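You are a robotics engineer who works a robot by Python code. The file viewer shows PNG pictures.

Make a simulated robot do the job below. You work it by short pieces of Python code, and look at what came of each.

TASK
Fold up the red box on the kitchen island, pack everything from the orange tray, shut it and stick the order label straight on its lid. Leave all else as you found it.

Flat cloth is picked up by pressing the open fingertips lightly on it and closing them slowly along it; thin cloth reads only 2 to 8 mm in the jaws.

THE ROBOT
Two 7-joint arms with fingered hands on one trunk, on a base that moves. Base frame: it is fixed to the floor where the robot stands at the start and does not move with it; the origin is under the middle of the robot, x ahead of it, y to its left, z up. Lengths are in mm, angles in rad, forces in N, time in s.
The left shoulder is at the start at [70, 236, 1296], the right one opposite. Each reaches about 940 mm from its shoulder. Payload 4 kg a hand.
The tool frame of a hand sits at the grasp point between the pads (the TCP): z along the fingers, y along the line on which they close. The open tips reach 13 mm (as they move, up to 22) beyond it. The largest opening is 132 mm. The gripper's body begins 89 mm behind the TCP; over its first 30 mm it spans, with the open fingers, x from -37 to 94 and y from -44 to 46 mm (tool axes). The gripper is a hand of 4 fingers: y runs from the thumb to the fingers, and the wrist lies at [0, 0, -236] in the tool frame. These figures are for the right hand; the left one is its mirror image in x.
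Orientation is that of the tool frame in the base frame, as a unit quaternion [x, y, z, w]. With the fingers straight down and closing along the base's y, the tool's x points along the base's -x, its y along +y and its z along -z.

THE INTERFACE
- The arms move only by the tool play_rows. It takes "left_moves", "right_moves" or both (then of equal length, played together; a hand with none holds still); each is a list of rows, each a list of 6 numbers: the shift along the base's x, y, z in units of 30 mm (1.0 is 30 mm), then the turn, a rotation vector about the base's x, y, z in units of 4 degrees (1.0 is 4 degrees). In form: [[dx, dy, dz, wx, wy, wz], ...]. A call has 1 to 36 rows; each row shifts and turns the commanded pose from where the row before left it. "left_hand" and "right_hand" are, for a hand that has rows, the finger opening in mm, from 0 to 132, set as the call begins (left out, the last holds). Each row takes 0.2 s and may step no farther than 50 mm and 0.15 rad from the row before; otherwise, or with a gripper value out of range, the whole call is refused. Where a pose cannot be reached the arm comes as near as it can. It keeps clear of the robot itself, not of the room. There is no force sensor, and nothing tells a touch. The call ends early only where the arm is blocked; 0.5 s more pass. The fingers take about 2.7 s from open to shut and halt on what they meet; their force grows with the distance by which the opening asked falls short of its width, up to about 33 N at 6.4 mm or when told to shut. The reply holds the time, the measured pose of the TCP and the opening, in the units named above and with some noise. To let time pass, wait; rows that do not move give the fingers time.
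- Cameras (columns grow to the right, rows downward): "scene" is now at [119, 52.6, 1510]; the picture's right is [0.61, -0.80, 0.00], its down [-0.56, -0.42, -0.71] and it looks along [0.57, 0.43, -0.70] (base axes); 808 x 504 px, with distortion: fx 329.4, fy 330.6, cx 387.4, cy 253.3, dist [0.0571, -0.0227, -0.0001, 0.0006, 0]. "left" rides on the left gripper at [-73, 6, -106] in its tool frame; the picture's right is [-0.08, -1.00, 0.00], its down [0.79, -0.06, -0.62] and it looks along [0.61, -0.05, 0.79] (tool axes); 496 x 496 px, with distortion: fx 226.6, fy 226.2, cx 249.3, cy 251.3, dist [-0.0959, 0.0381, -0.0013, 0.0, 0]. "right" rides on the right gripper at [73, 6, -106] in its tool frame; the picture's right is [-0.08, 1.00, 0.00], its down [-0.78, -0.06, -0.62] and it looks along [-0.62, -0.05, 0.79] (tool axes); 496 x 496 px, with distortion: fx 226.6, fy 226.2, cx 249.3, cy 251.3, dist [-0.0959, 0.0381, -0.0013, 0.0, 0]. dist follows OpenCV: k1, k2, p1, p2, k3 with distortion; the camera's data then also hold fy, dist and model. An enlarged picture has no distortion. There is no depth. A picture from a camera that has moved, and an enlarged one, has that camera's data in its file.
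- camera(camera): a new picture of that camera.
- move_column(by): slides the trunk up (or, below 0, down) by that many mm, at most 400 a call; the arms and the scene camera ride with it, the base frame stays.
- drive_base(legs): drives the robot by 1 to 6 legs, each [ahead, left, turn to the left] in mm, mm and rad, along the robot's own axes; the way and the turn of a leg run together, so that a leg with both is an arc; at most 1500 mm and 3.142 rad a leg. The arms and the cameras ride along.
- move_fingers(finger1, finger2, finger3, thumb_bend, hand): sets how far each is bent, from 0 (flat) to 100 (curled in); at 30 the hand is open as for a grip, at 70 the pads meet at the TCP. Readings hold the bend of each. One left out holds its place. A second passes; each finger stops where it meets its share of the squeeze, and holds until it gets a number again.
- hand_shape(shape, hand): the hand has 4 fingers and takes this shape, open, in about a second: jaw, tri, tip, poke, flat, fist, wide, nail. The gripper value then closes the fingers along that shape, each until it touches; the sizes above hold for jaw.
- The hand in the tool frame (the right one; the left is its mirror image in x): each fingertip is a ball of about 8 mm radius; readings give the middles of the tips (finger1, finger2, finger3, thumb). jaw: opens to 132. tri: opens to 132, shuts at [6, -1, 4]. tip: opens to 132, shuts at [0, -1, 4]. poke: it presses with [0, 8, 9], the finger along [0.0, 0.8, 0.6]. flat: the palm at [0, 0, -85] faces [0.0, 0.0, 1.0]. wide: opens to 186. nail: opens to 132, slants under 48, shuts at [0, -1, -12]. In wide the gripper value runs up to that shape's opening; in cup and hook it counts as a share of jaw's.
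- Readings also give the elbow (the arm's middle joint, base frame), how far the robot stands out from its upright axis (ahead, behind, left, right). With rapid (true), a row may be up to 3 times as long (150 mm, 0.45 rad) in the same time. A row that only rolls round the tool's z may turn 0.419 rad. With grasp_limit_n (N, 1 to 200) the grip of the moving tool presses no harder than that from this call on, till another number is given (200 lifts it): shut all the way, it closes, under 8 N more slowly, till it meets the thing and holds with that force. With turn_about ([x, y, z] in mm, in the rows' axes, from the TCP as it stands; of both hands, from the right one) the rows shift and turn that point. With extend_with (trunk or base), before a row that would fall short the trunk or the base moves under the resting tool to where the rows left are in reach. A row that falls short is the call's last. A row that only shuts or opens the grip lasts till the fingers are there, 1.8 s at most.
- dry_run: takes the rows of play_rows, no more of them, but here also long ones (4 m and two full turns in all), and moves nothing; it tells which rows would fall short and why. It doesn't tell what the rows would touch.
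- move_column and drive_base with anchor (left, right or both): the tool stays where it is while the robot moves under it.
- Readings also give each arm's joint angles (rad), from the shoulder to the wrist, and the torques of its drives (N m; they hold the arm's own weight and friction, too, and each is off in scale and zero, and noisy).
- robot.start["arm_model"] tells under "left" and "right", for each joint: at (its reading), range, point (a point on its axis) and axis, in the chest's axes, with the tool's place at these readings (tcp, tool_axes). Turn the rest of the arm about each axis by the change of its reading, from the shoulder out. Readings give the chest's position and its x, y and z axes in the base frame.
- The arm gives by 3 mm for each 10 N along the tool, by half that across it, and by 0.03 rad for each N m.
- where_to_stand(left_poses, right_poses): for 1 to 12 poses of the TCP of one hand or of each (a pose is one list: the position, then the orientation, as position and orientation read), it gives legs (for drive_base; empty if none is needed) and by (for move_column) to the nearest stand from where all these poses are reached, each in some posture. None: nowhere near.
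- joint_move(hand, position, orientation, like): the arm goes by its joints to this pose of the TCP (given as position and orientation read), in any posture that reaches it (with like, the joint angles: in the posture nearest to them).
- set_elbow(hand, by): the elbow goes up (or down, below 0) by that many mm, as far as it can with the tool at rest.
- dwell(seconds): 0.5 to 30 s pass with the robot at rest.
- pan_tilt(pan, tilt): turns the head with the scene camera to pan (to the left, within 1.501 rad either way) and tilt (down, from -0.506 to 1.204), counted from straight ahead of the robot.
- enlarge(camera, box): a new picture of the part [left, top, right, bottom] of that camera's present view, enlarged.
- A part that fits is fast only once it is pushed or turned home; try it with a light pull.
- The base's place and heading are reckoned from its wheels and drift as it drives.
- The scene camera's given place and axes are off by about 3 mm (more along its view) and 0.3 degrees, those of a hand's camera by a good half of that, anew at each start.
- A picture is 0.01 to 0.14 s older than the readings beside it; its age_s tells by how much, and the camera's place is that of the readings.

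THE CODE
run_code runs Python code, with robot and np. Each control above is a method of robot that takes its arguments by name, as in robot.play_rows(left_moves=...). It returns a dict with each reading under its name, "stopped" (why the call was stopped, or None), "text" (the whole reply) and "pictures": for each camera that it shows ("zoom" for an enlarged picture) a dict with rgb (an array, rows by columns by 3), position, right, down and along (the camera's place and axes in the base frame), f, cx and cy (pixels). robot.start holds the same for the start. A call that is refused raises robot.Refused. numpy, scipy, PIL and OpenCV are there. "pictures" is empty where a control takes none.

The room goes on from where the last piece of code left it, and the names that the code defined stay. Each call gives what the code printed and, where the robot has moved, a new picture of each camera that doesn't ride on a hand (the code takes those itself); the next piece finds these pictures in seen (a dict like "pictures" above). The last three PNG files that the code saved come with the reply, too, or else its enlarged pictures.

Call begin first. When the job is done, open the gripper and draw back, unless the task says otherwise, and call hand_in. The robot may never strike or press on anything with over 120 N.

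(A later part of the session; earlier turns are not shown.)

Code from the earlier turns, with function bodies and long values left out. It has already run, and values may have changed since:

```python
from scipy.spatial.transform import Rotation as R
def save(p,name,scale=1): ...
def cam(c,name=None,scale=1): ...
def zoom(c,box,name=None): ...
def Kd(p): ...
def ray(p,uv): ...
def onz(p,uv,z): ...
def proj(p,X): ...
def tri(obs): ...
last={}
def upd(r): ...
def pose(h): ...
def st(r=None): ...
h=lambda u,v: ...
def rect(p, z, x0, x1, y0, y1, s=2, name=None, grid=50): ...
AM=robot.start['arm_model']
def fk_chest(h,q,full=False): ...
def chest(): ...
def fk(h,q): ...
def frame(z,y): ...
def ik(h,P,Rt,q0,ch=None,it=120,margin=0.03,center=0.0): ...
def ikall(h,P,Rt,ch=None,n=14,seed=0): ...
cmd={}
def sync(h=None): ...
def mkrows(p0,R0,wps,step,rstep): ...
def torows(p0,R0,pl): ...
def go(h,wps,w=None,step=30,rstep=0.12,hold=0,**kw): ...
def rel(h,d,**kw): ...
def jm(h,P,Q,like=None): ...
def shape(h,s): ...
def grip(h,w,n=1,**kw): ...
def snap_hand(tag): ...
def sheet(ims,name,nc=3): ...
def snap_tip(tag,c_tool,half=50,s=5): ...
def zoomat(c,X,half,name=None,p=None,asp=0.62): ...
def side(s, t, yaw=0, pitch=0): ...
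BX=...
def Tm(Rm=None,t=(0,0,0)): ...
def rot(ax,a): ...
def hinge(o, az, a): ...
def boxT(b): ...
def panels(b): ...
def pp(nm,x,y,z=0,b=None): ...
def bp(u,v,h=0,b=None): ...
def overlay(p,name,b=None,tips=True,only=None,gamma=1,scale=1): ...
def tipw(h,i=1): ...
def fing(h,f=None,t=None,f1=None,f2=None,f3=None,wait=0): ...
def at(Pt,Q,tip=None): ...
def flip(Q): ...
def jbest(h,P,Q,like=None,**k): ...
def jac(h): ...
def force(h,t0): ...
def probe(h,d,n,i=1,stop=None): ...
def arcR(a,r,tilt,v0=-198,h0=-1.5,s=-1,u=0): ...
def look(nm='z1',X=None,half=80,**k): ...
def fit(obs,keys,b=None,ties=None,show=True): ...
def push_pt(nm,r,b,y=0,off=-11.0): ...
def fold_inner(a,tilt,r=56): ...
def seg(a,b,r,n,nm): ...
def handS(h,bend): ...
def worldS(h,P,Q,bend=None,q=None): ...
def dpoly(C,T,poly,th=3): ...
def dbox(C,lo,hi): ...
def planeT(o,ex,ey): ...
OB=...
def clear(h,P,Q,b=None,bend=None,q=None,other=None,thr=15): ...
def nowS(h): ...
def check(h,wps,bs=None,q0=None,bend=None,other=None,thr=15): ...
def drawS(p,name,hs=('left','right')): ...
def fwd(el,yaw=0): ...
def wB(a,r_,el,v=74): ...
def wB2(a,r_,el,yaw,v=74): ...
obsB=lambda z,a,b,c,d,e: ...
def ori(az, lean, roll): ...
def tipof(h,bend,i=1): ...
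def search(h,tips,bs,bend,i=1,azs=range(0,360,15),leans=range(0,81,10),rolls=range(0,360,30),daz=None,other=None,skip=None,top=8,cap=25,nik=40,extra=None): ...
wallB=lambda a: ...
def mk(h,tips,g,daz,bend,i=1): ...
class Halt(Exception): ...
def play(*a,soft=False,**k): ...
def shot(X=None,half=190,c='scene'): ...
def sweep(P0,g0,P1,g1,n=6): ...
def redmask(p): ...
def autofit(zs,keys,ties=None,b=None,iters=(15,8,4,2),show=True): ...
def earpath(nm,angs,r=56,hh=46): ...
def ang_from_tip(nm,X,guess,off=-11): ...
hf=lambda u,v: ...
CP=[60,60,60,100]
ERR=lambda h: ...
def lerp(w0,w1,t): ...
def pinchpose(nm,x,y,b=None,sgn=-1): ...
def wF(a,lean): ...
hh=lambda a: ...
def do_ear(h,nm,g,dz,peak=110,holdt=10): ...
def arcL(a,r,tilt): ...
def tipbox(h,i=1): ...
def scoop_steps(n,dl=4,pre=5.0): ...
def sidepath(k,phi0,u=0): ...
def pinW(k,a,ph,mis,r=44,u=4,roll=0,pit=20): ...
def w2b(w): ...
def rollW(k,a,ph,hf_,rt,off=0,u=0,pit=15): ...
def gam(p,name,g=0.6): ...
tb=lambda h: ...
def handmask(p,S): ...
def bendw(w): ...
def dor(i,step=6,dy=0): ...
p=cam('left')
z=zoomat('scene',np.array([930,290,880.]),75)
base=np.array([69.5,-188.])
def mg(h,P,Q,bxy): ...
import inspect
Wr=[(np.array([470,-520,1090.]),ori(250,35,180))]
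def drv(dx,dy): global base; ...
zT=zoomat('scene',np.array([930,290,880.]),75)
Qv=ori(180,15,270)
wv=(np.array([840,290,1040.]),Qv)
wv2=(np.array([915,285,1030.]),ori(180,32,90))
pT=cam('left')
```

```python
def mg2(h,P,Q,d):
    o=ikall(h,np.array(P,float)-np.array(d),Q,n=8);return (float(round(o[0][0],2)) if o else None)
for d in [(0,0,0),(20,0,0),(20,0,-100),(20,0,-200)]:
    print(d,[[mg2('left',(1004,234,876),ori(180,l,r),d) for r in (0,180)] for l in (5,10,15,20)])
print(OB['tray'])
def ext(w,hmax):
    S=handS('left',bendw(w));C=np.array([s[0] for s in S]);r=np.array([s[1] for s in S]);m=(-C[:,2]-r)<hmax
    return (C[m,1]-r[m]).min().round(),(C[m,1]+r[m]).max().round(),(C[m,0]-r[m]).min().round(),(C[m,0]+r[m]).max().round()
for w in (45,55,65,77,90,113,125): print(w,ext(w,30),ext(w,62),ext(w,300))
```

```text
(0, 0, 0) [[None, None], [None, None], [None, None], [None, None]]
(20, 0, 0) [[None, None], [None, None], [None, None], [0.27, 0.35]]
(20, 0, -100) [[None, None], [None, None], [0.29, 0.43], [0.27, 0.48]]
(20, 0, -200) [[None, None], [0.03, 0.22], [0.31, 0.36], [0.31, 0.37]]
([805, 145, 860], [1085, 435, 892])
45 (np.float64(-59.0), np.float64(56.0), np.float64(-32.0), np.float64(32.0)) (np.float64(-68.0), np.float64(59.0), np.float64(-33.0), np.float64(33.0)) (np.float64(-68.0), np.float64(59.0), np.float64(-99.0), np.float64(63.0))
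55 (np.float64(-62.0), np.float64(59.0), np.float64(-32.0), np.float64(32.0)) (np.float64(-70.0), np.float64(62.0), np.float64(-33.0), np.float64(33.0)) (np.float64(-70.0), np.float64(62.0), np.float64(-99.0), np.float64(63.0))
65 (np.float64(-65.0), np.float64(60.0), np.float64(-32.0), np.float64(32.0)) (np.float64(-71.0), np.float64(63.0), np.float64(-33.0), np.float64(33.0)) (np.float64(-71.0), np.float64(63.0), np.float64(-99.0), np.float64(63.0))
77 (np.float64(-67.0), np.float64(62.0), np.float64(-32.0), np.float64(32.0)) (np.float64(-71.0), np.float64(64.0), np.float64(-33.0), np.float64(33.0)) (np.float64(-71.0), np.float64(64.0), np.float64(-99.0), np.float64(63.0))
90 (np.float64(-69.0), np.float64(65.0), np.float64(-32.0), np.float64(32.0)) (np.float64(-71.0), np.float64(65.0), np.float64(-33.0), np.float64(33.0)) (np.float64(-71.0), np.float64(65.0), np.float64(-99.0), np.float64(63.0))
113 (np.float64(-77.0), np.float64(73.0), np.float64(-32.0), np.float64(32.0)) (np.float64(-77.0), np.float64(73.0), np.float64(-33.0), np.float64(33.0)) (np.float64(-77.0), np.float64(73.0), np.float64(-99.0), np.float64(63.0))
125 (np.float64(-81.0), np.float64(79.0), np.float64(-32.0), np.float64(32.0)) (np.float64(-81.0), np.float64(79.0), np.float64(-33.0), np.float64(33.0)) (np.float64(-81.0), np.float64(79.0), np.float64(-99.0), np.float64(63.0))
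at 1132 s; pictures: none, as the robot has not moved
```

```python
IT={'yes':(857,367,-1.5,55),'kof':(907,237,-2.5,77),'lav':(1004,235,-1.8,55),'aci':(942,370,0,45),'nar':(834,205,0,45)}
def Qg(yaw,roll=180,lean=0): return R.from_euler('z',yaw,degrees=True)*ori(180,lean,roll)
x,y,yw,w=IT['yes'];Qp=Qg(yw)
Wp=[(np.array([x,y,980.]),Qp),(np.array([x,y,925.]),Qp),(np.array([x,y,885.]),Qp)]
_=check('left',mkrows(*cmd['left'],Wp[:1],60,0.4)+Wp[1:],bend=bendw(70))
go('left',Wp[0],w=70,step=25,rstep=0.14,quiet=True);sync('left')
go('left',Wp[1],step=15)
p=cam('left');gam(p,'z0',0.9)
z=zoomat('scene',np.array([x,y,900.]),40);gam(z,'z1',0.9)
rect(p,889,x-70,x+70,y-70,y+70,s=4,name='z2',grid=20)
```

```text
0 [ 903.  301. 1020.] ik0/0.00 [ 1.9   0.63 -2.17  1.37 -0.84  0.08 -2.67] m0.33 | 
1 [ 892.  318. 1010.] ik0/0.00 [ 1.96  0.58 -2.34  1.29 -0.77  0.31 -2.97] m0.03 | 
2 [ 880.  334. 1000.] ik33/0.16 [ 2.05  0.47 -2.54  1.37 -0.67  0.37 -2.97] m0.03 | 
3 [869. 351. 990.] ik97/0.38 [ 2.14  0.53 -2.54  1.69 -0.66  0.15 -2.97] m0.03 | 
4 [857. 367. 980.] ik146/0.57 [ 2.17  0.44 -2.54  1.87 -0.77  0.02 -2.97] m0.03 | 
5 [857. 367. 925.] ik142/0.57 [ 2.05  0.44 -2.54  1.83 -0.76 -0.08 -2.97] m0.03 | 
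6 [857. 367. 885.] ik141/0.58 [ 1.97  0.43 -2.54  1.79 -0.74 -0.13 -2.97] m0.03 | tray/thd:-8 table/f1tip:12
!! None ['left hand out of reach, approached as far as the arm can: row 7 (row 7: joint 3, 7 at its end (1 is at the shoulder); short by 10.0 mm and 0.14 rad)']
t=1134.3 stopped=None
 left p=[885.5, 325.9, 1004.8] y=[0.7  0.7  0.12] z=[ 0.28 -0.12 -0.95] w=68.4 jaw
 right p=[561.0, -301.0, 1087.9] y=[0.28 0.77 0.58] z=[ 0.2   0.54 -0.82] w=32.8 fingers
Traceback (most recent call last):
  File "code163", line 6, in <module>
    go('left',Wp[0],w=70,step=25,rstep=0.14,quiet=True);sync('left')
    ~~^^^^^^^^^^^^^^^^^^^^^^^^^^^^^^^^^^^^^^^^^^^^^^^^^
  File "code8", line 80, in go
    return play(pl,None,lw=w,**kw) if h=='left' else play(None,pl,rw=w,**kw)
           ~~~~^^^^^^^^^^^^^^^^^^^
  File "code46", line 5, in play
    if not ok and not soft: raise Halt('move stopped')
                            ^^^^^^^^^^^^^^^^^^^^^^^^^^
Halt: move stopped
at 1134 s; pictures: scene
```

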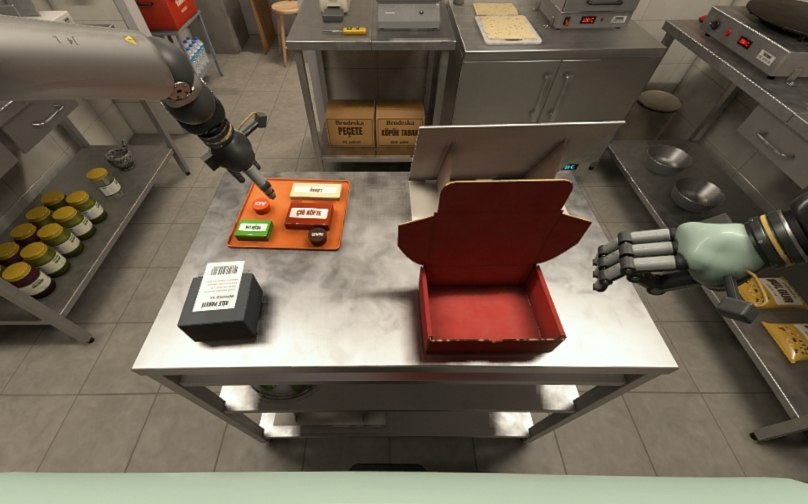

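```python
def ikok(h,wps,step=50,rs=0.25,mmin=0.04):
    q=np.array(last[h+'_joint angles']);rg=np.array(AM[h]['range']);m=9
    for i,(P,Q) in enumerate(mkrows(*cmd[h],wps if isinstance(wps,list) else [wps],step,rs)):
        q,ep,er=ik(h,P,Q,q);m=min(m,np.minimum(q-rg[:,0],rg[:,1]-q).min())
        if ep>1.5 or er>0.02: raise Halt('ik fails at %d %s %s'%(i,P.round(),q.round(2)))
    return m
def sgo(h,wps,**k):
    m=ikok(h,wps)
    if m<0.1:print('low margin',round(m,2))
    return go(h,wps,**k)
sync('left')
Qp=Qg(yw,0)
Wp=[(np.array([x,y,980.]),Qp),(np.array([x,y,925.]),Qp),(np.array([x,y,885.]),Qp)]
sgo('left',[(np.array([870,345,1000.]),ori(180,10,70)),Wp[0]],w=70,step=25,rstep=0.14,quiet=True);sync('left')
_=check('left',Wp,bend=bendw(70))
sgo('left',Wp[1],step=15)
p=cam('left');gam(p,'z0',0.9)
z=zoomat('scene',np.array([x,y,900.]),40);gam(z,'z1',0.9)
rect(p,889,x-70,x+70,y-70,y+70,s=4,name='z2',grid=20)
```

```text
low margin 0.06
0 [857. 367. 980.] ik0/0.00 [ 1.7   0.38 -2.09  0.67 -1.36  0.45 -1.29] m0.11 | 
1 [857. 367. 925.] ik0/0.00 [ 1.6   0.36 -2.1   0.62 -1.27  0.44 -1.27] m0.19 | 
2 [857. 367. 885.] ik0/0.00 [ 1.52  0.32 -2.13  0.53 -1.21  0.46 -1.28] m0.26 | tray/thd:-8 table/f1tip:12
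t=1140.4 stopped=None
 left p=[857.3, 368.2, 924.8] y=[-1.    0.03  0.  ] z=[-0. -0. -1.] w=68.5 jaw
 right p=[561.3, -301.1, 1087.8] y=[0.28 0.77 0.58] z=[ 0.2   0.54 -0.82] w=33.2 fingers
   left err [ 0.3  1.2 -0.2] [-0.2  0.1 -0.3] q [ 1.61  0.38 -2.08  0.66 -1.28  0.41 -1.26]
at 1140 s; pictures: scene, z0.png, z1.png, z2.png
```

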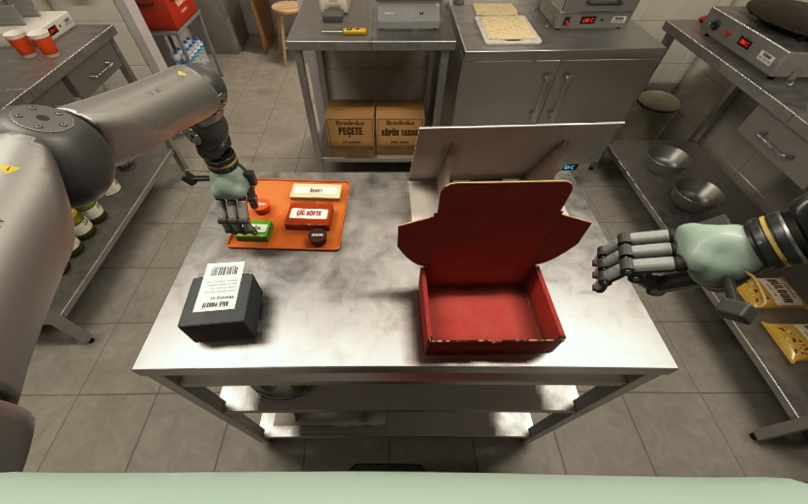

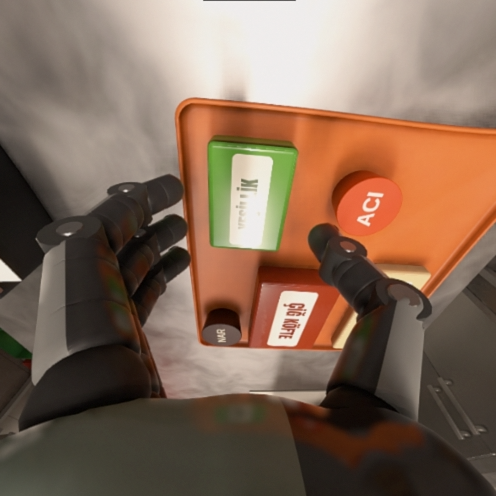

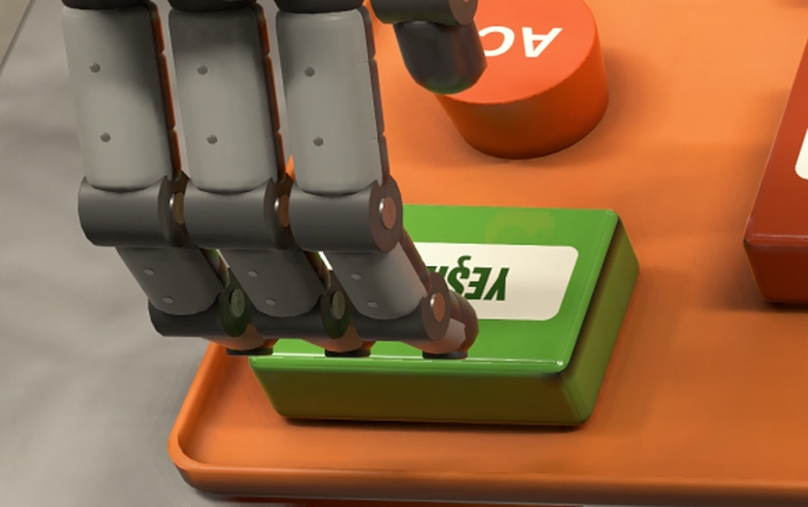

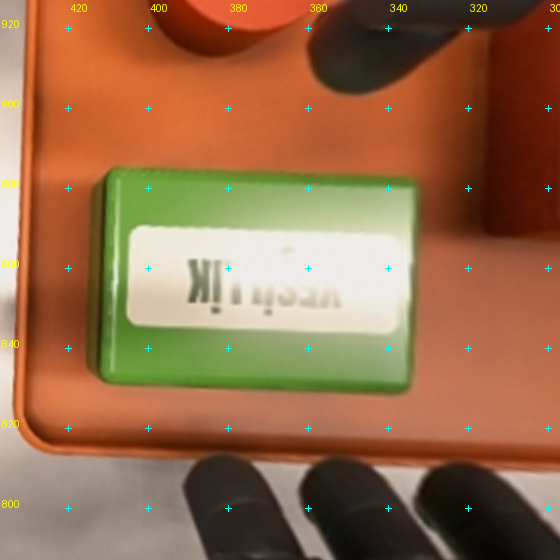

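```python
def pick(P,Q,wopen,F,zup=1000):
    P=np.array(P,float)
    go('left',(P+[0,0,30],Q),w=wopen,step=10,hold=2,quiet=True)
    t0=np.array(last['left_joint torques'])
    go('left',(P,Q),step=6,quiet=True);print('down err',(pose('left')[0]-P).round(1),force('left',t0).round(1))
    grip('left',0,n=5,grasp_limit_n=F,quiet=True);print('w',last['left_grip_width'],last['left_fingertips'],(pose('left')[0]-P).round(1))
    go('left',(P+[0,0,25],Q),step=6,quiet=True)
    sgo('left',(np.r_[P[:2],zup],Q),step=15,quiet=True);print('w',last['left_grip_width'],last['left_fingertips'])
pick((856.5,370,885.5),Qg(-1.7,0),64,10,zup=960)
p=cam('left');gam(p,'z0',0.9)
z=zoomat('scene',np.array([x,y,920.]),50);gam(z,'z1',0.9)
```

```text
down err [-0.4  0.9 -0.8] [ 0.7 -0.8 -1.2]
w 51.4 [[-23.2, 33.1, 4.6], [-0.3, 32.6, 4.6], [23.2, 33.9, 4.7], [0.5, -36.1, 2.8]] [-0.4  1.3 -0.7]
w 51.4 [[-23.2, 33.1, 4.6], [-0.3, 32.6, 4.6], [23.2, 33.9, 4.7], [0.5, -36.1, 2.8]]
at 1147 s; pictures: scene, z0.png, z1.png
```

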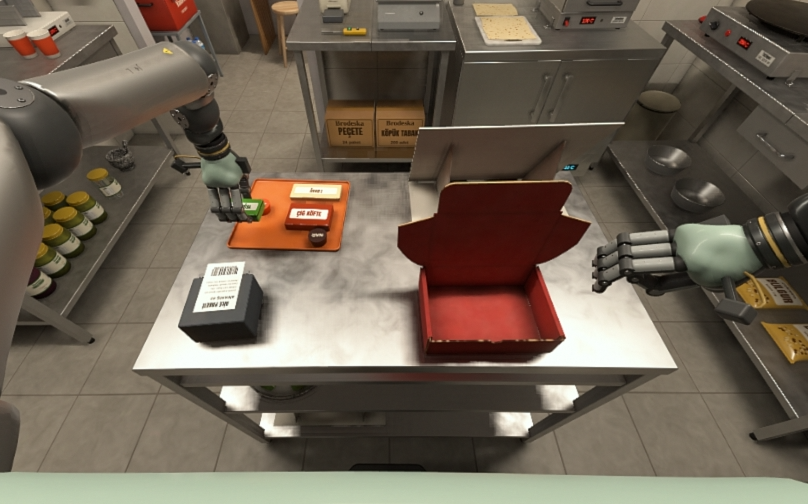

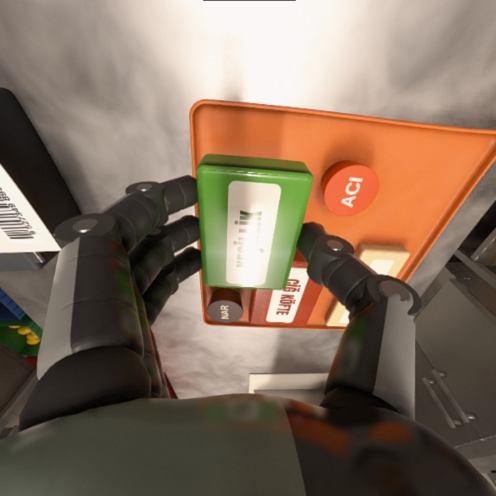

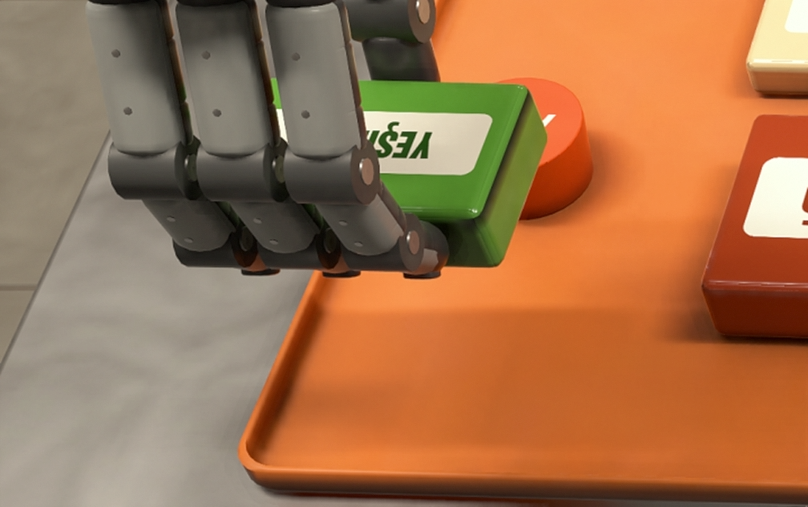

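```python
def drv(dx,dy,dth=0.):
    r=upd(robot.drive_base(legs=[[float(dx),float(dy),float(dth)]]));sync()
    print('stopped',r['stopped'],'base',last['robot x, y, heading'],cmd['left'][0],cmd['right'][0])
def goto(x,y):
    b=last['robot x, y, heading'];d=R.from_euler('z',-b[2]).apply([x-b[0],y-b[1],0]);drv(d[0],d[1],-b[2] if abs(b[2])>0.008 else 0)
Wc=[(np.array([830,340,1005.]),Qg(0,0,3)),(np.array([720,230,1010.]),Qg(0,-45,0)),(np.array([630,110,1010.]),Qg(0,-90,0))]
print(ikok('left',Wc))
_=check('left',Wc,bend=last['left_bend'],thr=30)
```

```text
0.03002772857659375
0 [ 830.  340. 1005.] ik0/0.00 [ 1.8   0.56 -2.    1.1  -1.34  0.28 -1.02] m0.13 | 
1 [ 720.  230. 1010.] ik0/0.00 [ 1.79  0.62 -1.82  1.65 -1.44  0.17  0.24] m0.03 | 
2 [ 630.  110. 1010.] ik0/0.00 [ 1.77  0.44 -1.73  1.93 -1.44  0.14  1.49] m0.03 |
at 1147 s; pictures: none, as the robot has not moved
```

```python
Wc=[(np.array([830,340,1000.]),Qg(0,0,5)),(np.array([720,230,1000.]),Qg(0,-45,8)),(np.array([630,110,1000.]),Qg(0,-90,8))]
sgo('left',Wc,step=25,rstep=0.12)
goto(105,-185)
z=shot(bp(0,0,90),150);autofit(z,['x','y','yaw']);overlay(z,'z0',gamma=0.8)
p=cam('left');overlay(p,'z1',gamma=0.7)
Qb=Qg(BX['yaw']+180,-90,0)
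Wb=[(bp(-2,44,135),Qg(BX['yaw']+180,-90,5)),(bp(-2,44,70),Qb),(bp(-2,44,22),Qb)]
_=check('left',Wb,bend=bendw(62),thr=20,other=nowS('right'))
```

```text
low margin 0.03
t=1151.8 stopped=None
 left p=[628.7, 110.1, 1000.2] y=[ 0. -1.  0.] z=[ 0.14  0.   -0.99] w=51.4 jaw
 right p=[561.1, -301.3, 1087.8] y=[0.28 0.77 0.58] z=[ 0.2   0.54 -0.82] w=32.8 fingers
   left err [-1.3  0.1  0.2] [-0.   0.2  0.1] q [ 1.91  0.42 -1.92  2.07 -1.25  0.04  1.64]
stopped None base [105.9, -177.2, -0.004] [ 569.6 -101.3 1001.2] [ 503.5 -511.4 1087.5]
{'x': 624.9, 'y': -167.7, 'yaw': -179.5} n 121 med 0.62 inl 0.88
0 [ 627. -212.  998.] ik0/0.00 [ 1.86  0.08 -1.91  1.59 -1.24  0.19  1.52] m0.22 | 
1 [ 627. -212.  933.] ik0/0.00 [ 1.74  0.04 -1.98  1.46 -1.18  0.21  1.44] m0.28 | L2/f3m:14 L1/f3m:14
2 [ 627. -212.  885.] ik0/0.00 [ 1.66  0.02 -2.03  1.4  -1.13  0.16  1.42] m0.34 | L2/f3p:6 L1/f3p:7 base/f1tip:9 eBL/f3p:12 eFL/f1p:12 L/f3p:12 table/f1tip:13 lid/plate:20
at 1154 s; pictures: scene, z0.png, z1.png
```

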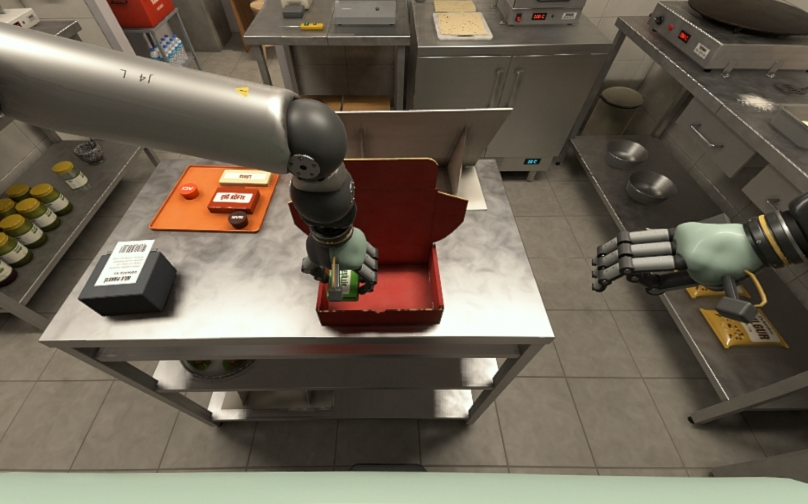

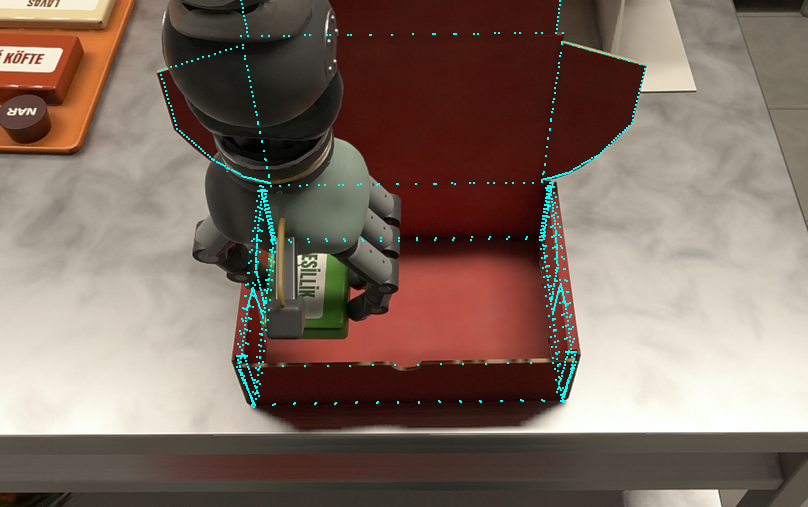

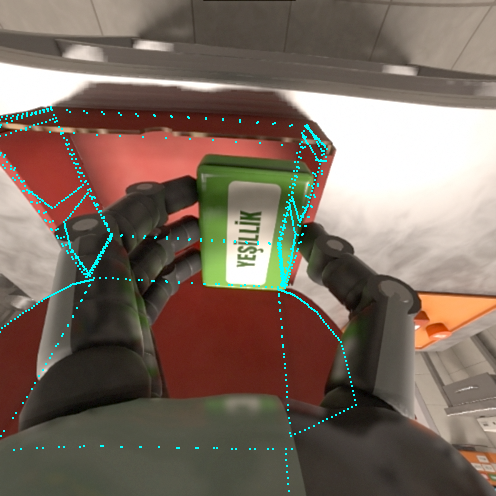

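```python
BX['y']+=1.5
def place(u,v,h,roll,wopen,hup=135,lean=5,dmax=5,yaw=0):
    Qb=Qg(BX['yaw']+180+yaw,roll,0);Qu=Qg(BX['yaw']+180+yaw,roll,lean)
    sgo('left',(bp(u+3,v,hup),Qu),step=20,quiet=True);sync('left')
    sgo('left',[(bp(u,v,max(h+30,85)),Qb),(bp(u,v,h+6),Qb)],step=10,quiet=True)
    t0=np.array(last['left_joint torques']);print('err',(pose('left')[0]-cmd['left'][0]).round(1))
    for d in np.arange(3,-dmax-.1,-2):
        go('left',(bp(u,v,h+d),Qb),step=3,quiet=True);e=(pose('left')[0]-cmd['left'][0]);F=force('left',t0);print(d,e.round(1),F.round(1))
        if F[2]>3.5:break
    return Qb,Qu
def leave(u,v,wopen,Qb,Qu,hup=140):
    grip('left',wopen,n=4,quiet=True);print('w',last['left_grip_width'])
    p=cmd['left'][0];sgo('left',[(p+[0,0,35],Qb),(np.r_[p[:2],BX['z']+95],Qb),(np.r_[p[0]-5,p[1],BX['z']+hup],Qu)],step=10,quiet=True)
Qb,Qu=place(-2,43,22,-90,62)
p=cam('left');gam(p,'z1',0.7)
z=shot(bp(0,0,50),100);gam(z,'z0',0.8)
```

```text
err [-1.4 -1.4  1.8]
3.0 [-0.2 -1.5  2.3] [ 0.6  0.3 -0.4]
1.0 [-1.4 -0.4  2.9] [-0.2 -0.1  0.1]
-1.0 [-1.   1.1  2.5] [ 0.9 -0.8 -1.5]
-3.0 [-0.1  1.   2.1] [0.1 0.1 0.2]
-5.0 [-0.1  0.9  3.6] [-0.   1.1  4.4]
at 1162 s; pictures: scene, z1.png, z0.png
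```

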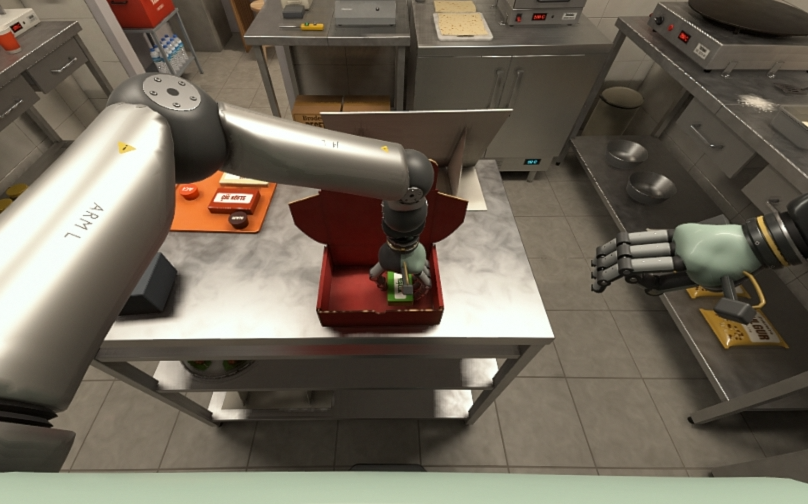

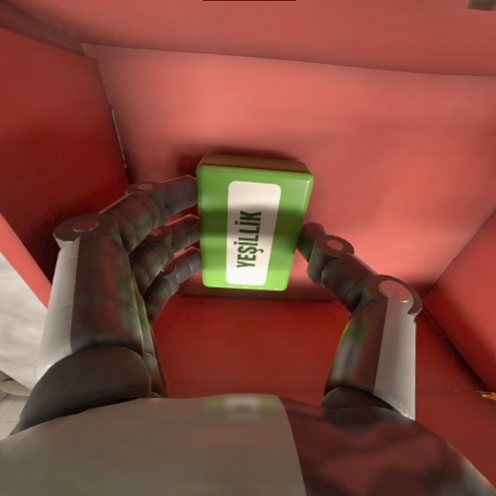

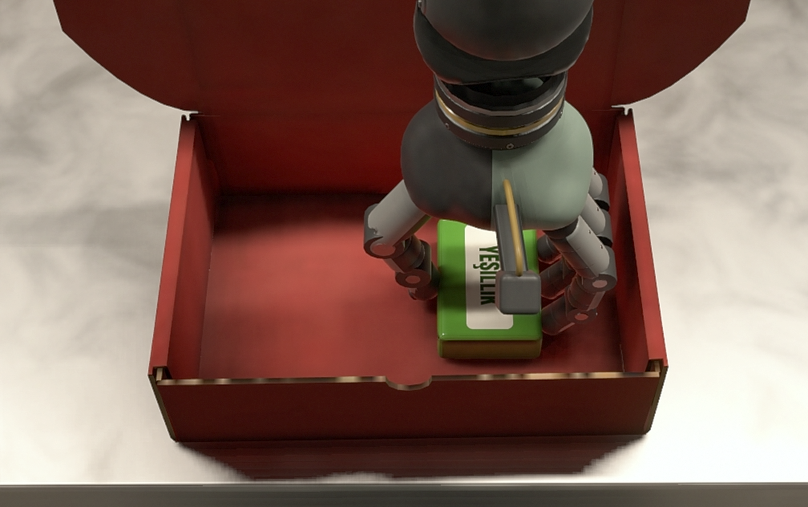

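```python
leave(-2,43,62,Qb,Qu)
sgo('left',(np.array([570,-110,1005.]),Qg(0,-90,8)),step=25,quiet=True)
z=shot(bp(0,0,50),100);gam(z,'z2',0.8)
goto(165,32)
x,y,yw,w=IT['kof'];y=247;Qp=Qg(yw,-180)
Wp=[(np.array([720,200,1005.]),Qg(0,-110,8)),(np.array([840,240,990.]),Qg(0,-170,4)),(np.array([x,y,930.]),Qp)]
print(ikok('left',Wp));_=check('left',Wp+[(np.array([x,y,885.]),Qp)],bend=bendw(90))
```

```text
w 61.3
stopped None base [167.0, 33.1, -0.007] [ 628.7   97.4 1008.5] [ 562.3 -302.9 1088.6]
Traceback (most recent call last):
  File "code169", line 7, in <module>
    print(ikok('left',Wp));_=check('left',Wp+[(np.array([x,y,885.]),Qp)],bend=bendw(90))
          ~~~~^^^^^^^^^^^
  File "code164", line 5, in ikok
    if ep>1.5 or er>0.02: raise Halt('ik fails at %d %s %s'%(i,P.round(),q.round(2)))
                          ^^^^^^^^^^^^^^^^^^^^^^^^^^^^^^^^^^^^^^^^^^^^^^^^^^^^^^^^^^^
Halt: ik fails at 9 [907. 247. 930.] [ 1.63  0.04 -2.54  0.49 -0.99  0.86  2.25]
at 1170 s; pictures: scene, z2.png
```

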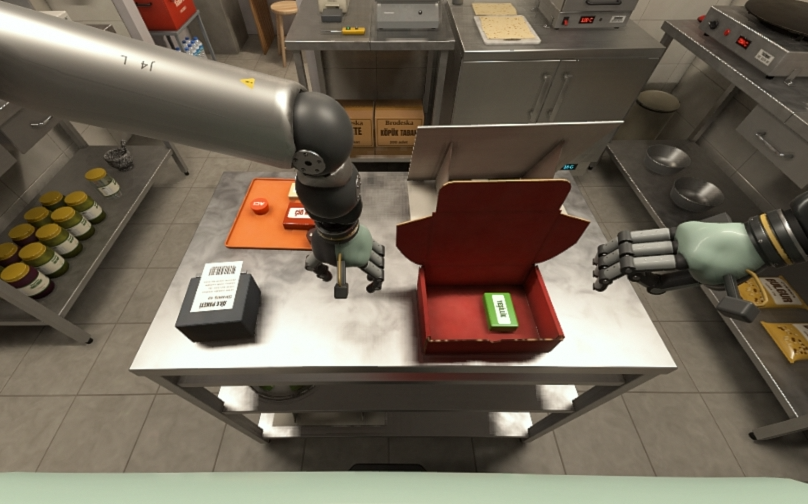

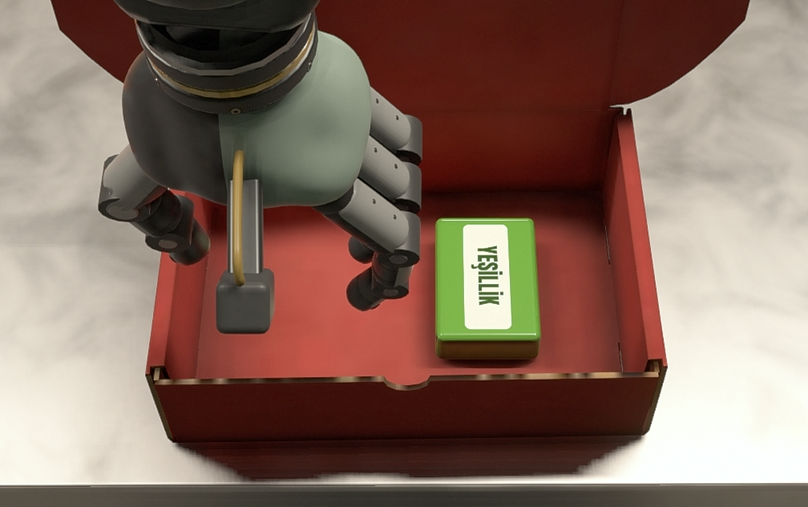

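```python
for d in [(18,0,0),(18,0,-60),(18,0,-120),(18,-40,-60)]:
    print(d,'kof',[[mg2('left',(907,247,z_),Qg(0,-180,l),d) for z_ in (885,940)] for l in (0,3,6)],'aci',[[mg2('left',(942,370,z_),Qg(0,-90,l),d) for z_ in (885,940)] for l in (0,8,15)])
```

```text
(18, 0, 0) kof [[0.31, 0.17], [0.32, 0.28], [0.35, 0.28]] aci [[None, 0.16], [0.34, 0.5], [0.55, 0.37]]
(18, 0, -60) kof [[0.16, 0.11], [0.3, 0.15], [0.29, 0.2]] aci [[0.18, 0.29], [0.48, 0.27], [0.36, 0.31]]
(18, 0, -120) kof [[0.1, 0.03], [0.14, 0.06], [0.19, 0.11]] aci [[0.27, 0.15], [0.26, 0.13], [0.31, 0.31]]
(18, -40, -60) kof [[0.16, 0.09], [0.26, 0.16], [0.28, 0.21]] aci [[None, 0.26], [0.36, 0.32], [0.43, 0.29]]
at 1170 s; pictures: none, as the robot has not moved
```

```python
drv(17,0)
Qp=Qg(yw,-180,2)
Wp=[(np.array([720,200,1005.]),Qg(0,-110,8)),(np.array([840,240,990.]),Qg(0,-170,6)),(np.array([x-1,y,930.]),Qp)]
print(ikok('left',Wp));_=check('left',Wp+[(np.array([x,y,885.]),Qp)],bend=bendw(90))
sgo('left',Wp,w=90,step=25,rstep=0.13,grasp_limit_n=200)
p=cam('left');gam(p,'z0',0.9)
rect(p,891,x-90,x+130,y-90,y+90,s=3,name='z2',grid=20)
```

```text
stopped None base [180.4, 34.2, -0.009] [ 646.6   97.  1006.5] [ 579.3 -305.2 1086.9]
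0.2211294705213318
0 [ 720.  200. 1005.] ik0/0.00 [ 1.96  0.61 -2.04  1.9  -1.2   0.09  1.62] m0.27 | 
1 [840. 240. 990.] ik0/0.00 [ 1.81  0.48 -2.    1.29 -1.24  0.21  2.23] m0.23 | 
2 [906. 247. 930.] ik0/0.00 [ 1.6   0.1  -2.23  0.48 -1.22  0.57  2.03] m0.25 | 
3 [907. 247. 885.] ik0/0.00 [ 1.5   0.03 -2.35  0.36 -1.11  0.67  2.07] m0.22 | tray/thd:-8 table/thtip:12
t=1176.1 stopped=None
 left p=[904.1, 245.0, 930.7] y=[ 1.   -0.04  0.03] z=[ 0.03  0.   -1.  ] w=88.1 jaw
 right p=[577.4, -303.7, 1087.7] y=[0.28 0.77 0.58] z=[ 0.2   0.54 -0.82] w=33.3 fingers
   left err [-1.9 -2.   0.7] [0.3 0.1 0.3] q [ 1.62  0.12 -2.21  0.56 -1.22  0.54  2.07]
at 1176 s; pictures: scene, z0.png, z2.png
```

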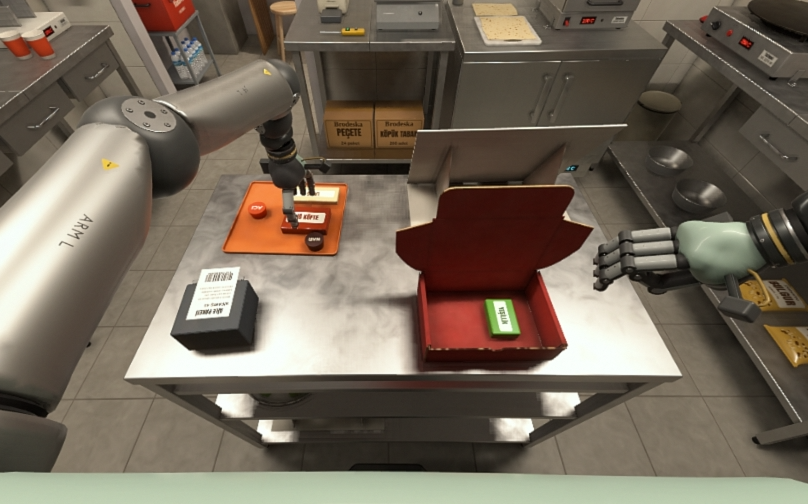

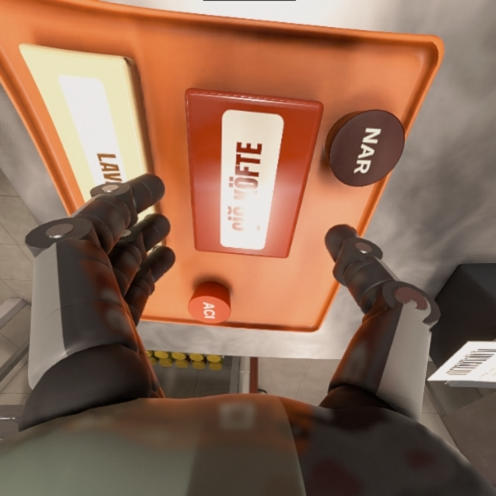

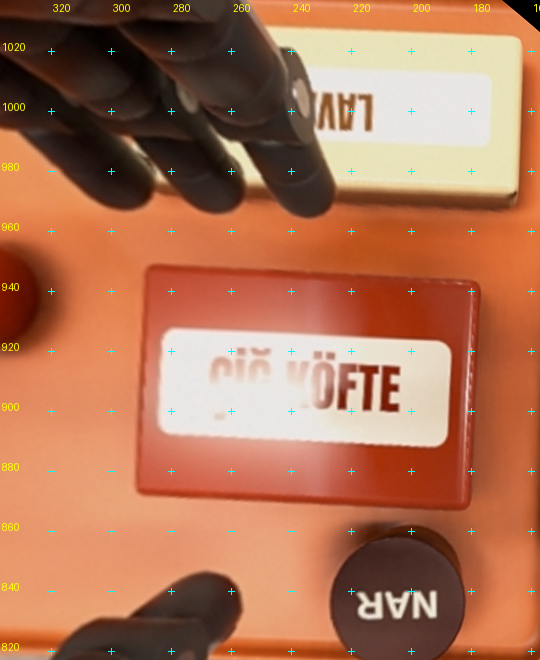

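```python
sync('left')
pick((907.5,246,885),Qg(-2.6,-180,1.5),87,16,zup=940)
p=cam('left');gam(p,'z0',0.9)
z=zoomat('scene',np.array([x,y,920.]),50);gam(z,'z1',0.9)
```

```text
down err [-0.5  2.4 -1.1] [-0.3 -0.2  0.9]
w 74.3 [[-22.9, 44.1, 4.6], [0.3, 43.5, 4.9], [23.5, 44.0, 4.7], [-0.7, -48.1, 4.7]] [-0.7  2.2 -1. ]
w 74.3 [[-22.9, 44.1, 4.6], [0.3, 43.5, 4.9], [23.5, 44.0, 4.7], [-0.7, -48.1, 4.7]]
at 1184 s; pictures: scene, z0.png, z1.png
```

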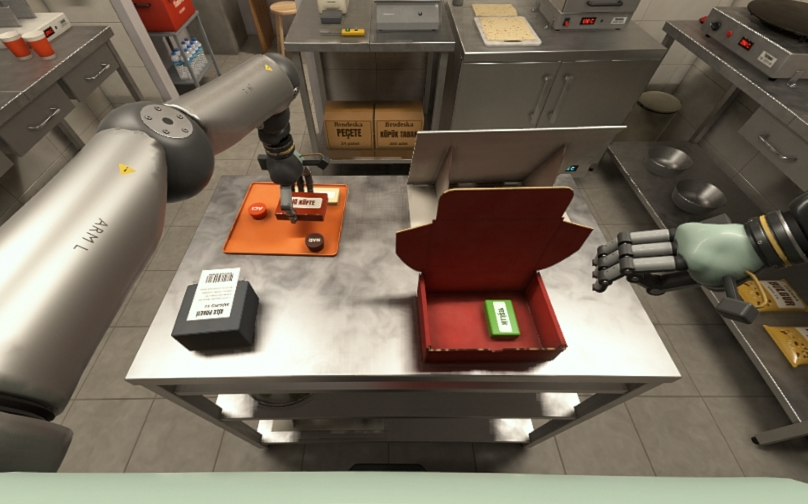

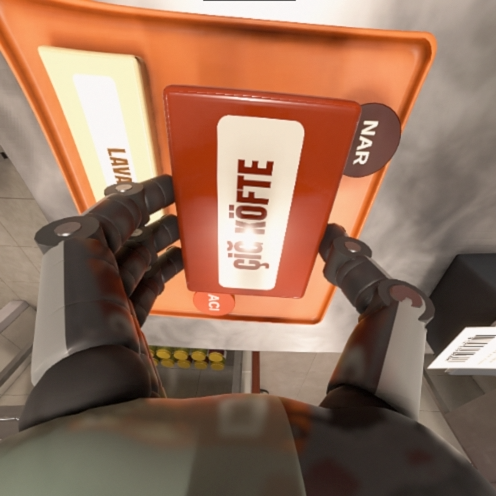

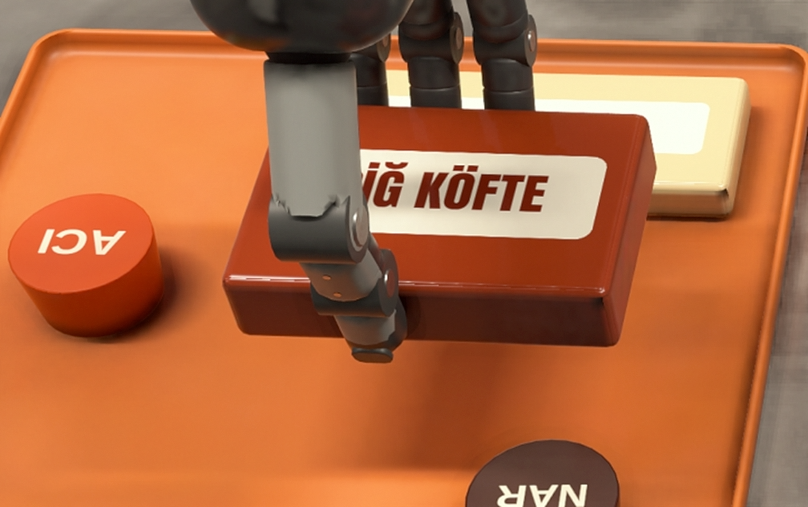

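```python
Wc=[(np.array([880,246,980.]),Qg(0,-175,7)),(np.array([790,215,1000.]),Qg(0,-120,8)),(np.array([710,170,1000.]),Qg(0,-60,8)),(np.array([640,120,1000.]),Qg(0,0,8))]
sgo('left',Wc,step=20,rstep=0.1,quiet=True)
goto(110,-170)
z=shot(bp(0,0,90),150);autofit(z,['x','y','yaw']);overlay(z,'z0',gamma=0.8)
BX['y']+=1.5
Qb=Qg(BX['yaw']+180,0,0)
Wb=[(bp(3,-29,135),Qg(BX['yaw']+180,0,5)),(bp(3,-29,70),Qb),(bp(3,-29,21),Qb)]
_=check('left',Wb,bend=bendw(85),thr=20,other=nowS('right'))
p=cam('left');overlay(p,'z1',gamma=0.7)
```

```text
stopped None base [109.9, -174.1, -0.007] [ 567.3  -81.  1000.6] [ 509.7 -506.9 1088. ]
{'x': 623.6, 'y': -168.5, 'yaw': -179.7} n 102 med 0.56 inl 0.9
0 [ 620. -138.  998.] ik0/0.00 [ 1.99  0.23 -2.07  1.81 -1.08  0.22 -0.01] m0.38 | 
1 [ 620. -138.  933.] ik0/0.00 [ 1.86  0.19 -2.14  1.69 -1.03  0.22 -0.08] m0.43 | lid/thp:16
2 [ 620. -138.  884.] ik0/0.00 [ 1.77  0.16 -2.19  1.63 -0.98  0.16 -0.1 ] m0.38 | base/f1tip:8 table/f1tip:12 B/thp:13 lid/thp:14 F/f3m:15
at 1195 s; pictures: scene, z0.png, z1.png
```

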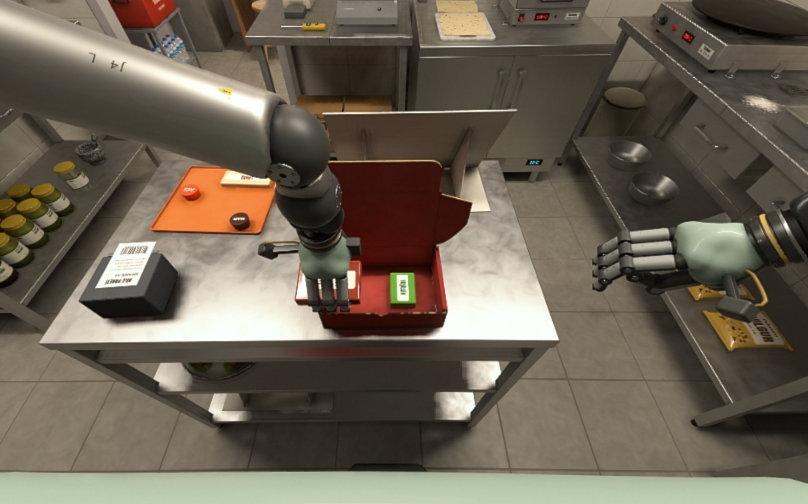

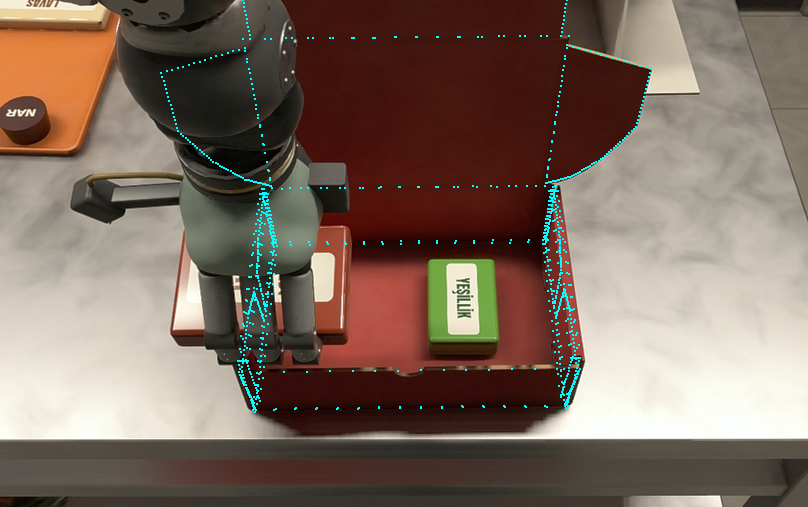

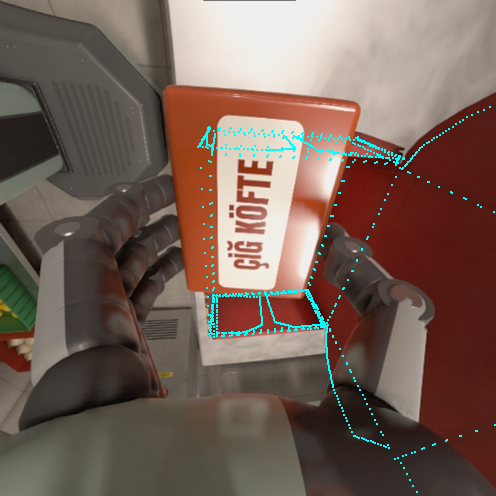

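```python
sgo('left',(bp(5,-31,135),Qg(BX['yaw']+180,0,5)),step=20,quiet=True);sync('left')
sgo('left',[(bp(2,-31,105),Qb),(bp(2,-31,58),Qb)],step=10)
p=cam('left');gam(p,'z1',0.7)
z=shot(bp(0,0,50),90);gam(z,'z0',0.8)
```

```text
t=1198.0 stopped=None
 left p=[621.9, -135.9, 920.3] y=[-1.   -0.01 -0.01] z=[ 0.01 -0.01 -1.  ] w=74.2 jaw
 right p=[510.4, -506.0, 1087.1] y=[0.28 0.77 0.58] z=[ 0.2   0.54 -0.82] w=32.7 fingers
   left err [ 0.5  0.2 -1. ] [-0.5 -0.3 -0. ] q [ 1.84  0.19 -2.14  1.69 -1.02  0.19 -0.08]
at 1198 s; pictures: scene, z1.png, z0.png
```

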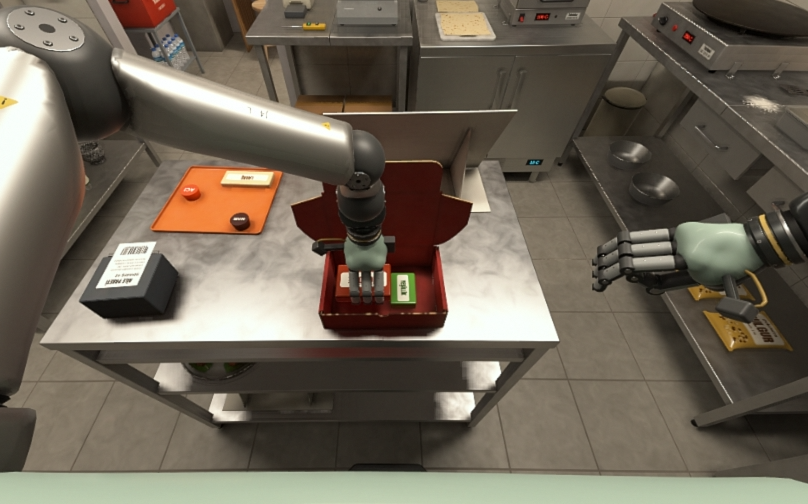

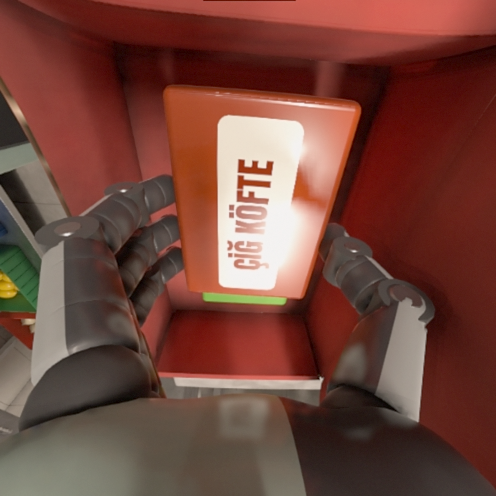

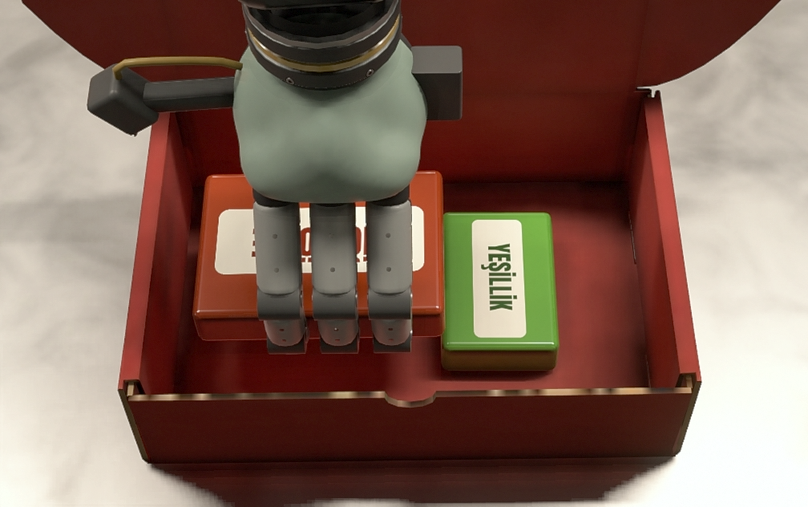

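```python
go('left',[(bp(2,-36,55),Qb),(bp(2,-36,26),Qb)],step=6,quiet=True);print(pose('left')[0]-cmd['left'][0])
go('left',[(bp(2,-22,25),Qb)],step=3,quiet=True);print(pose('left')[0]-cmd['left'][0])
t0=np.array(last['left_joint torques'])
for h_ in (22,20,18,16):
    go('left',(bp(2,-23,h_),Qb),step=3,quiet=True);F=force('left',t0);print(h_,(pose('left')[0]-cmd['left'][0]).round(1),F.round(1))
    if F[2]>4:break
leave(2,-23,84,Qb,Qg(BX['yaw']+180,0,5))
sgo('left',(np.array([575,-60,1005.]),Qg(0,-20,8)),step=25,quiet=True)
z=shot(bp(0,0,50),90);gam(z,'z0',0.8)
```

```text
[ 0.541 -1.146 -1.3  ]
[-0.543 -1.046  0.1  ]
22 [ 0.6 -0.3 -0.3] [-0.6  1.   3.8]
20 [ 0.6 -0.4  1.3] [-0.8  0.6  6.5]
w 82.5
at 1209 s; pictures: scene, z0.png
```

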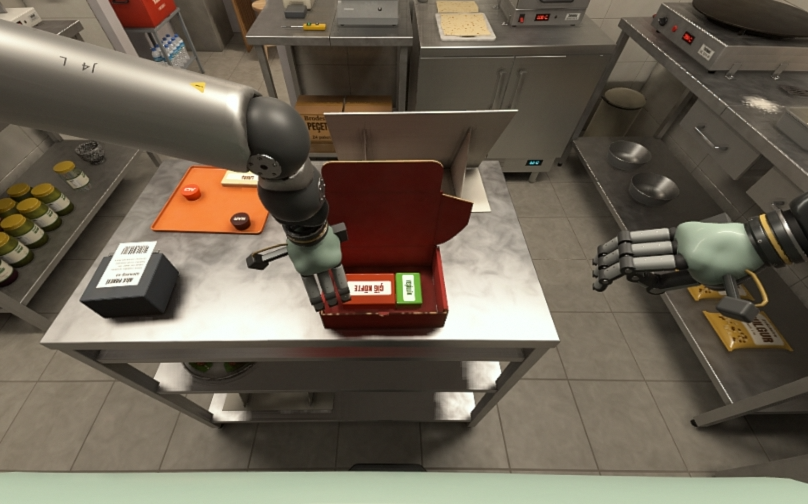

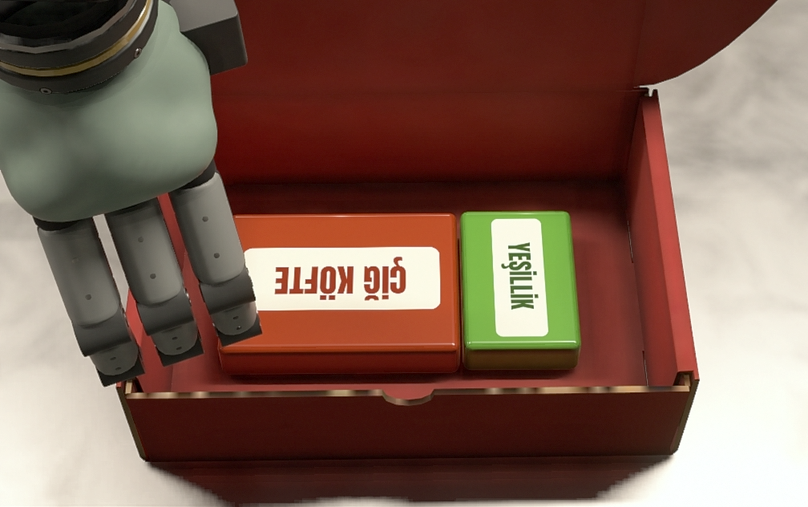

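```python
sgo('left',(np.array([600,-20,1020.]),Qg(0,-70,10)),step=25,w=132,grasp_limit_n=200,quiet=True)
goto(178,32)
fing('left',f=60,t=100,wait=1)
tl=tipof('left',CP);Qk=Qg(-2,-180,28)
Wk=[(np.array([780,220,1000.]),Qg(0,-140,15)),at((1000,235,960),Qk,tl),at((1046,235,915),Qk,tl),at((1046,235,879),Qk,tl),at((990,237,879),Qk,tl),at((940,239,879),Qk,tl)]
print(ikok('left',Wk));_=check('left',Wk,bend=CP)
```

```text
stopped None base [176.3, 41.4, -0.011] [ 666.5  190.9 1019.7] [ 578.1 -296.7 1087.6]
left bend [60.0, 60.0, 60.0, 100.0] [[-22.7, 26.0, 6.1], [-0.4, 25.3, 5.7], [22.5, 25.1, 5.8], [0.3, 26.8, -39.4]]
0.1710204618105844
0 [ 780.  220. 1000.] ik0/0.00 [ 1.88  0.61 -1.99  1.75 -1.17 -0.03  2.  ] m0.29 | 
1 [976. 236. 953.] ik0/0.00 [ 1.61  0.37 -1.95  0.98 -0.89 -0.05  2.21] m0.57 | 
2 [1022.  236.  908.] ik0/0.00 [ 1.45  0.06 -2.06  0.33 -0.8   0.23  2.06] m0.29 | 
3 [1022.  236.  872.] ik0/0.00 [ 1.38 -0.02 -2.39  0.21 -0.62  0.44  2.31] m0.17 | tray/thp:-10 table/f1tip:11
4 [966. 238. 872.] ik0/0.00 [ 1.34  0.38 -1.61  0.88 -0.88 -0.28  1.95] m0.59 | tray/thp:-10 table/f1tip:11
5 [916. 240. 872.] ik0/0.00 [ 1.32  0.54 -1.6   1.2  -0.92 -0.41  2.07] m0.55 | tray/thp:-10 table/f1tip:11
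at 1215 s; pictures: scene
```

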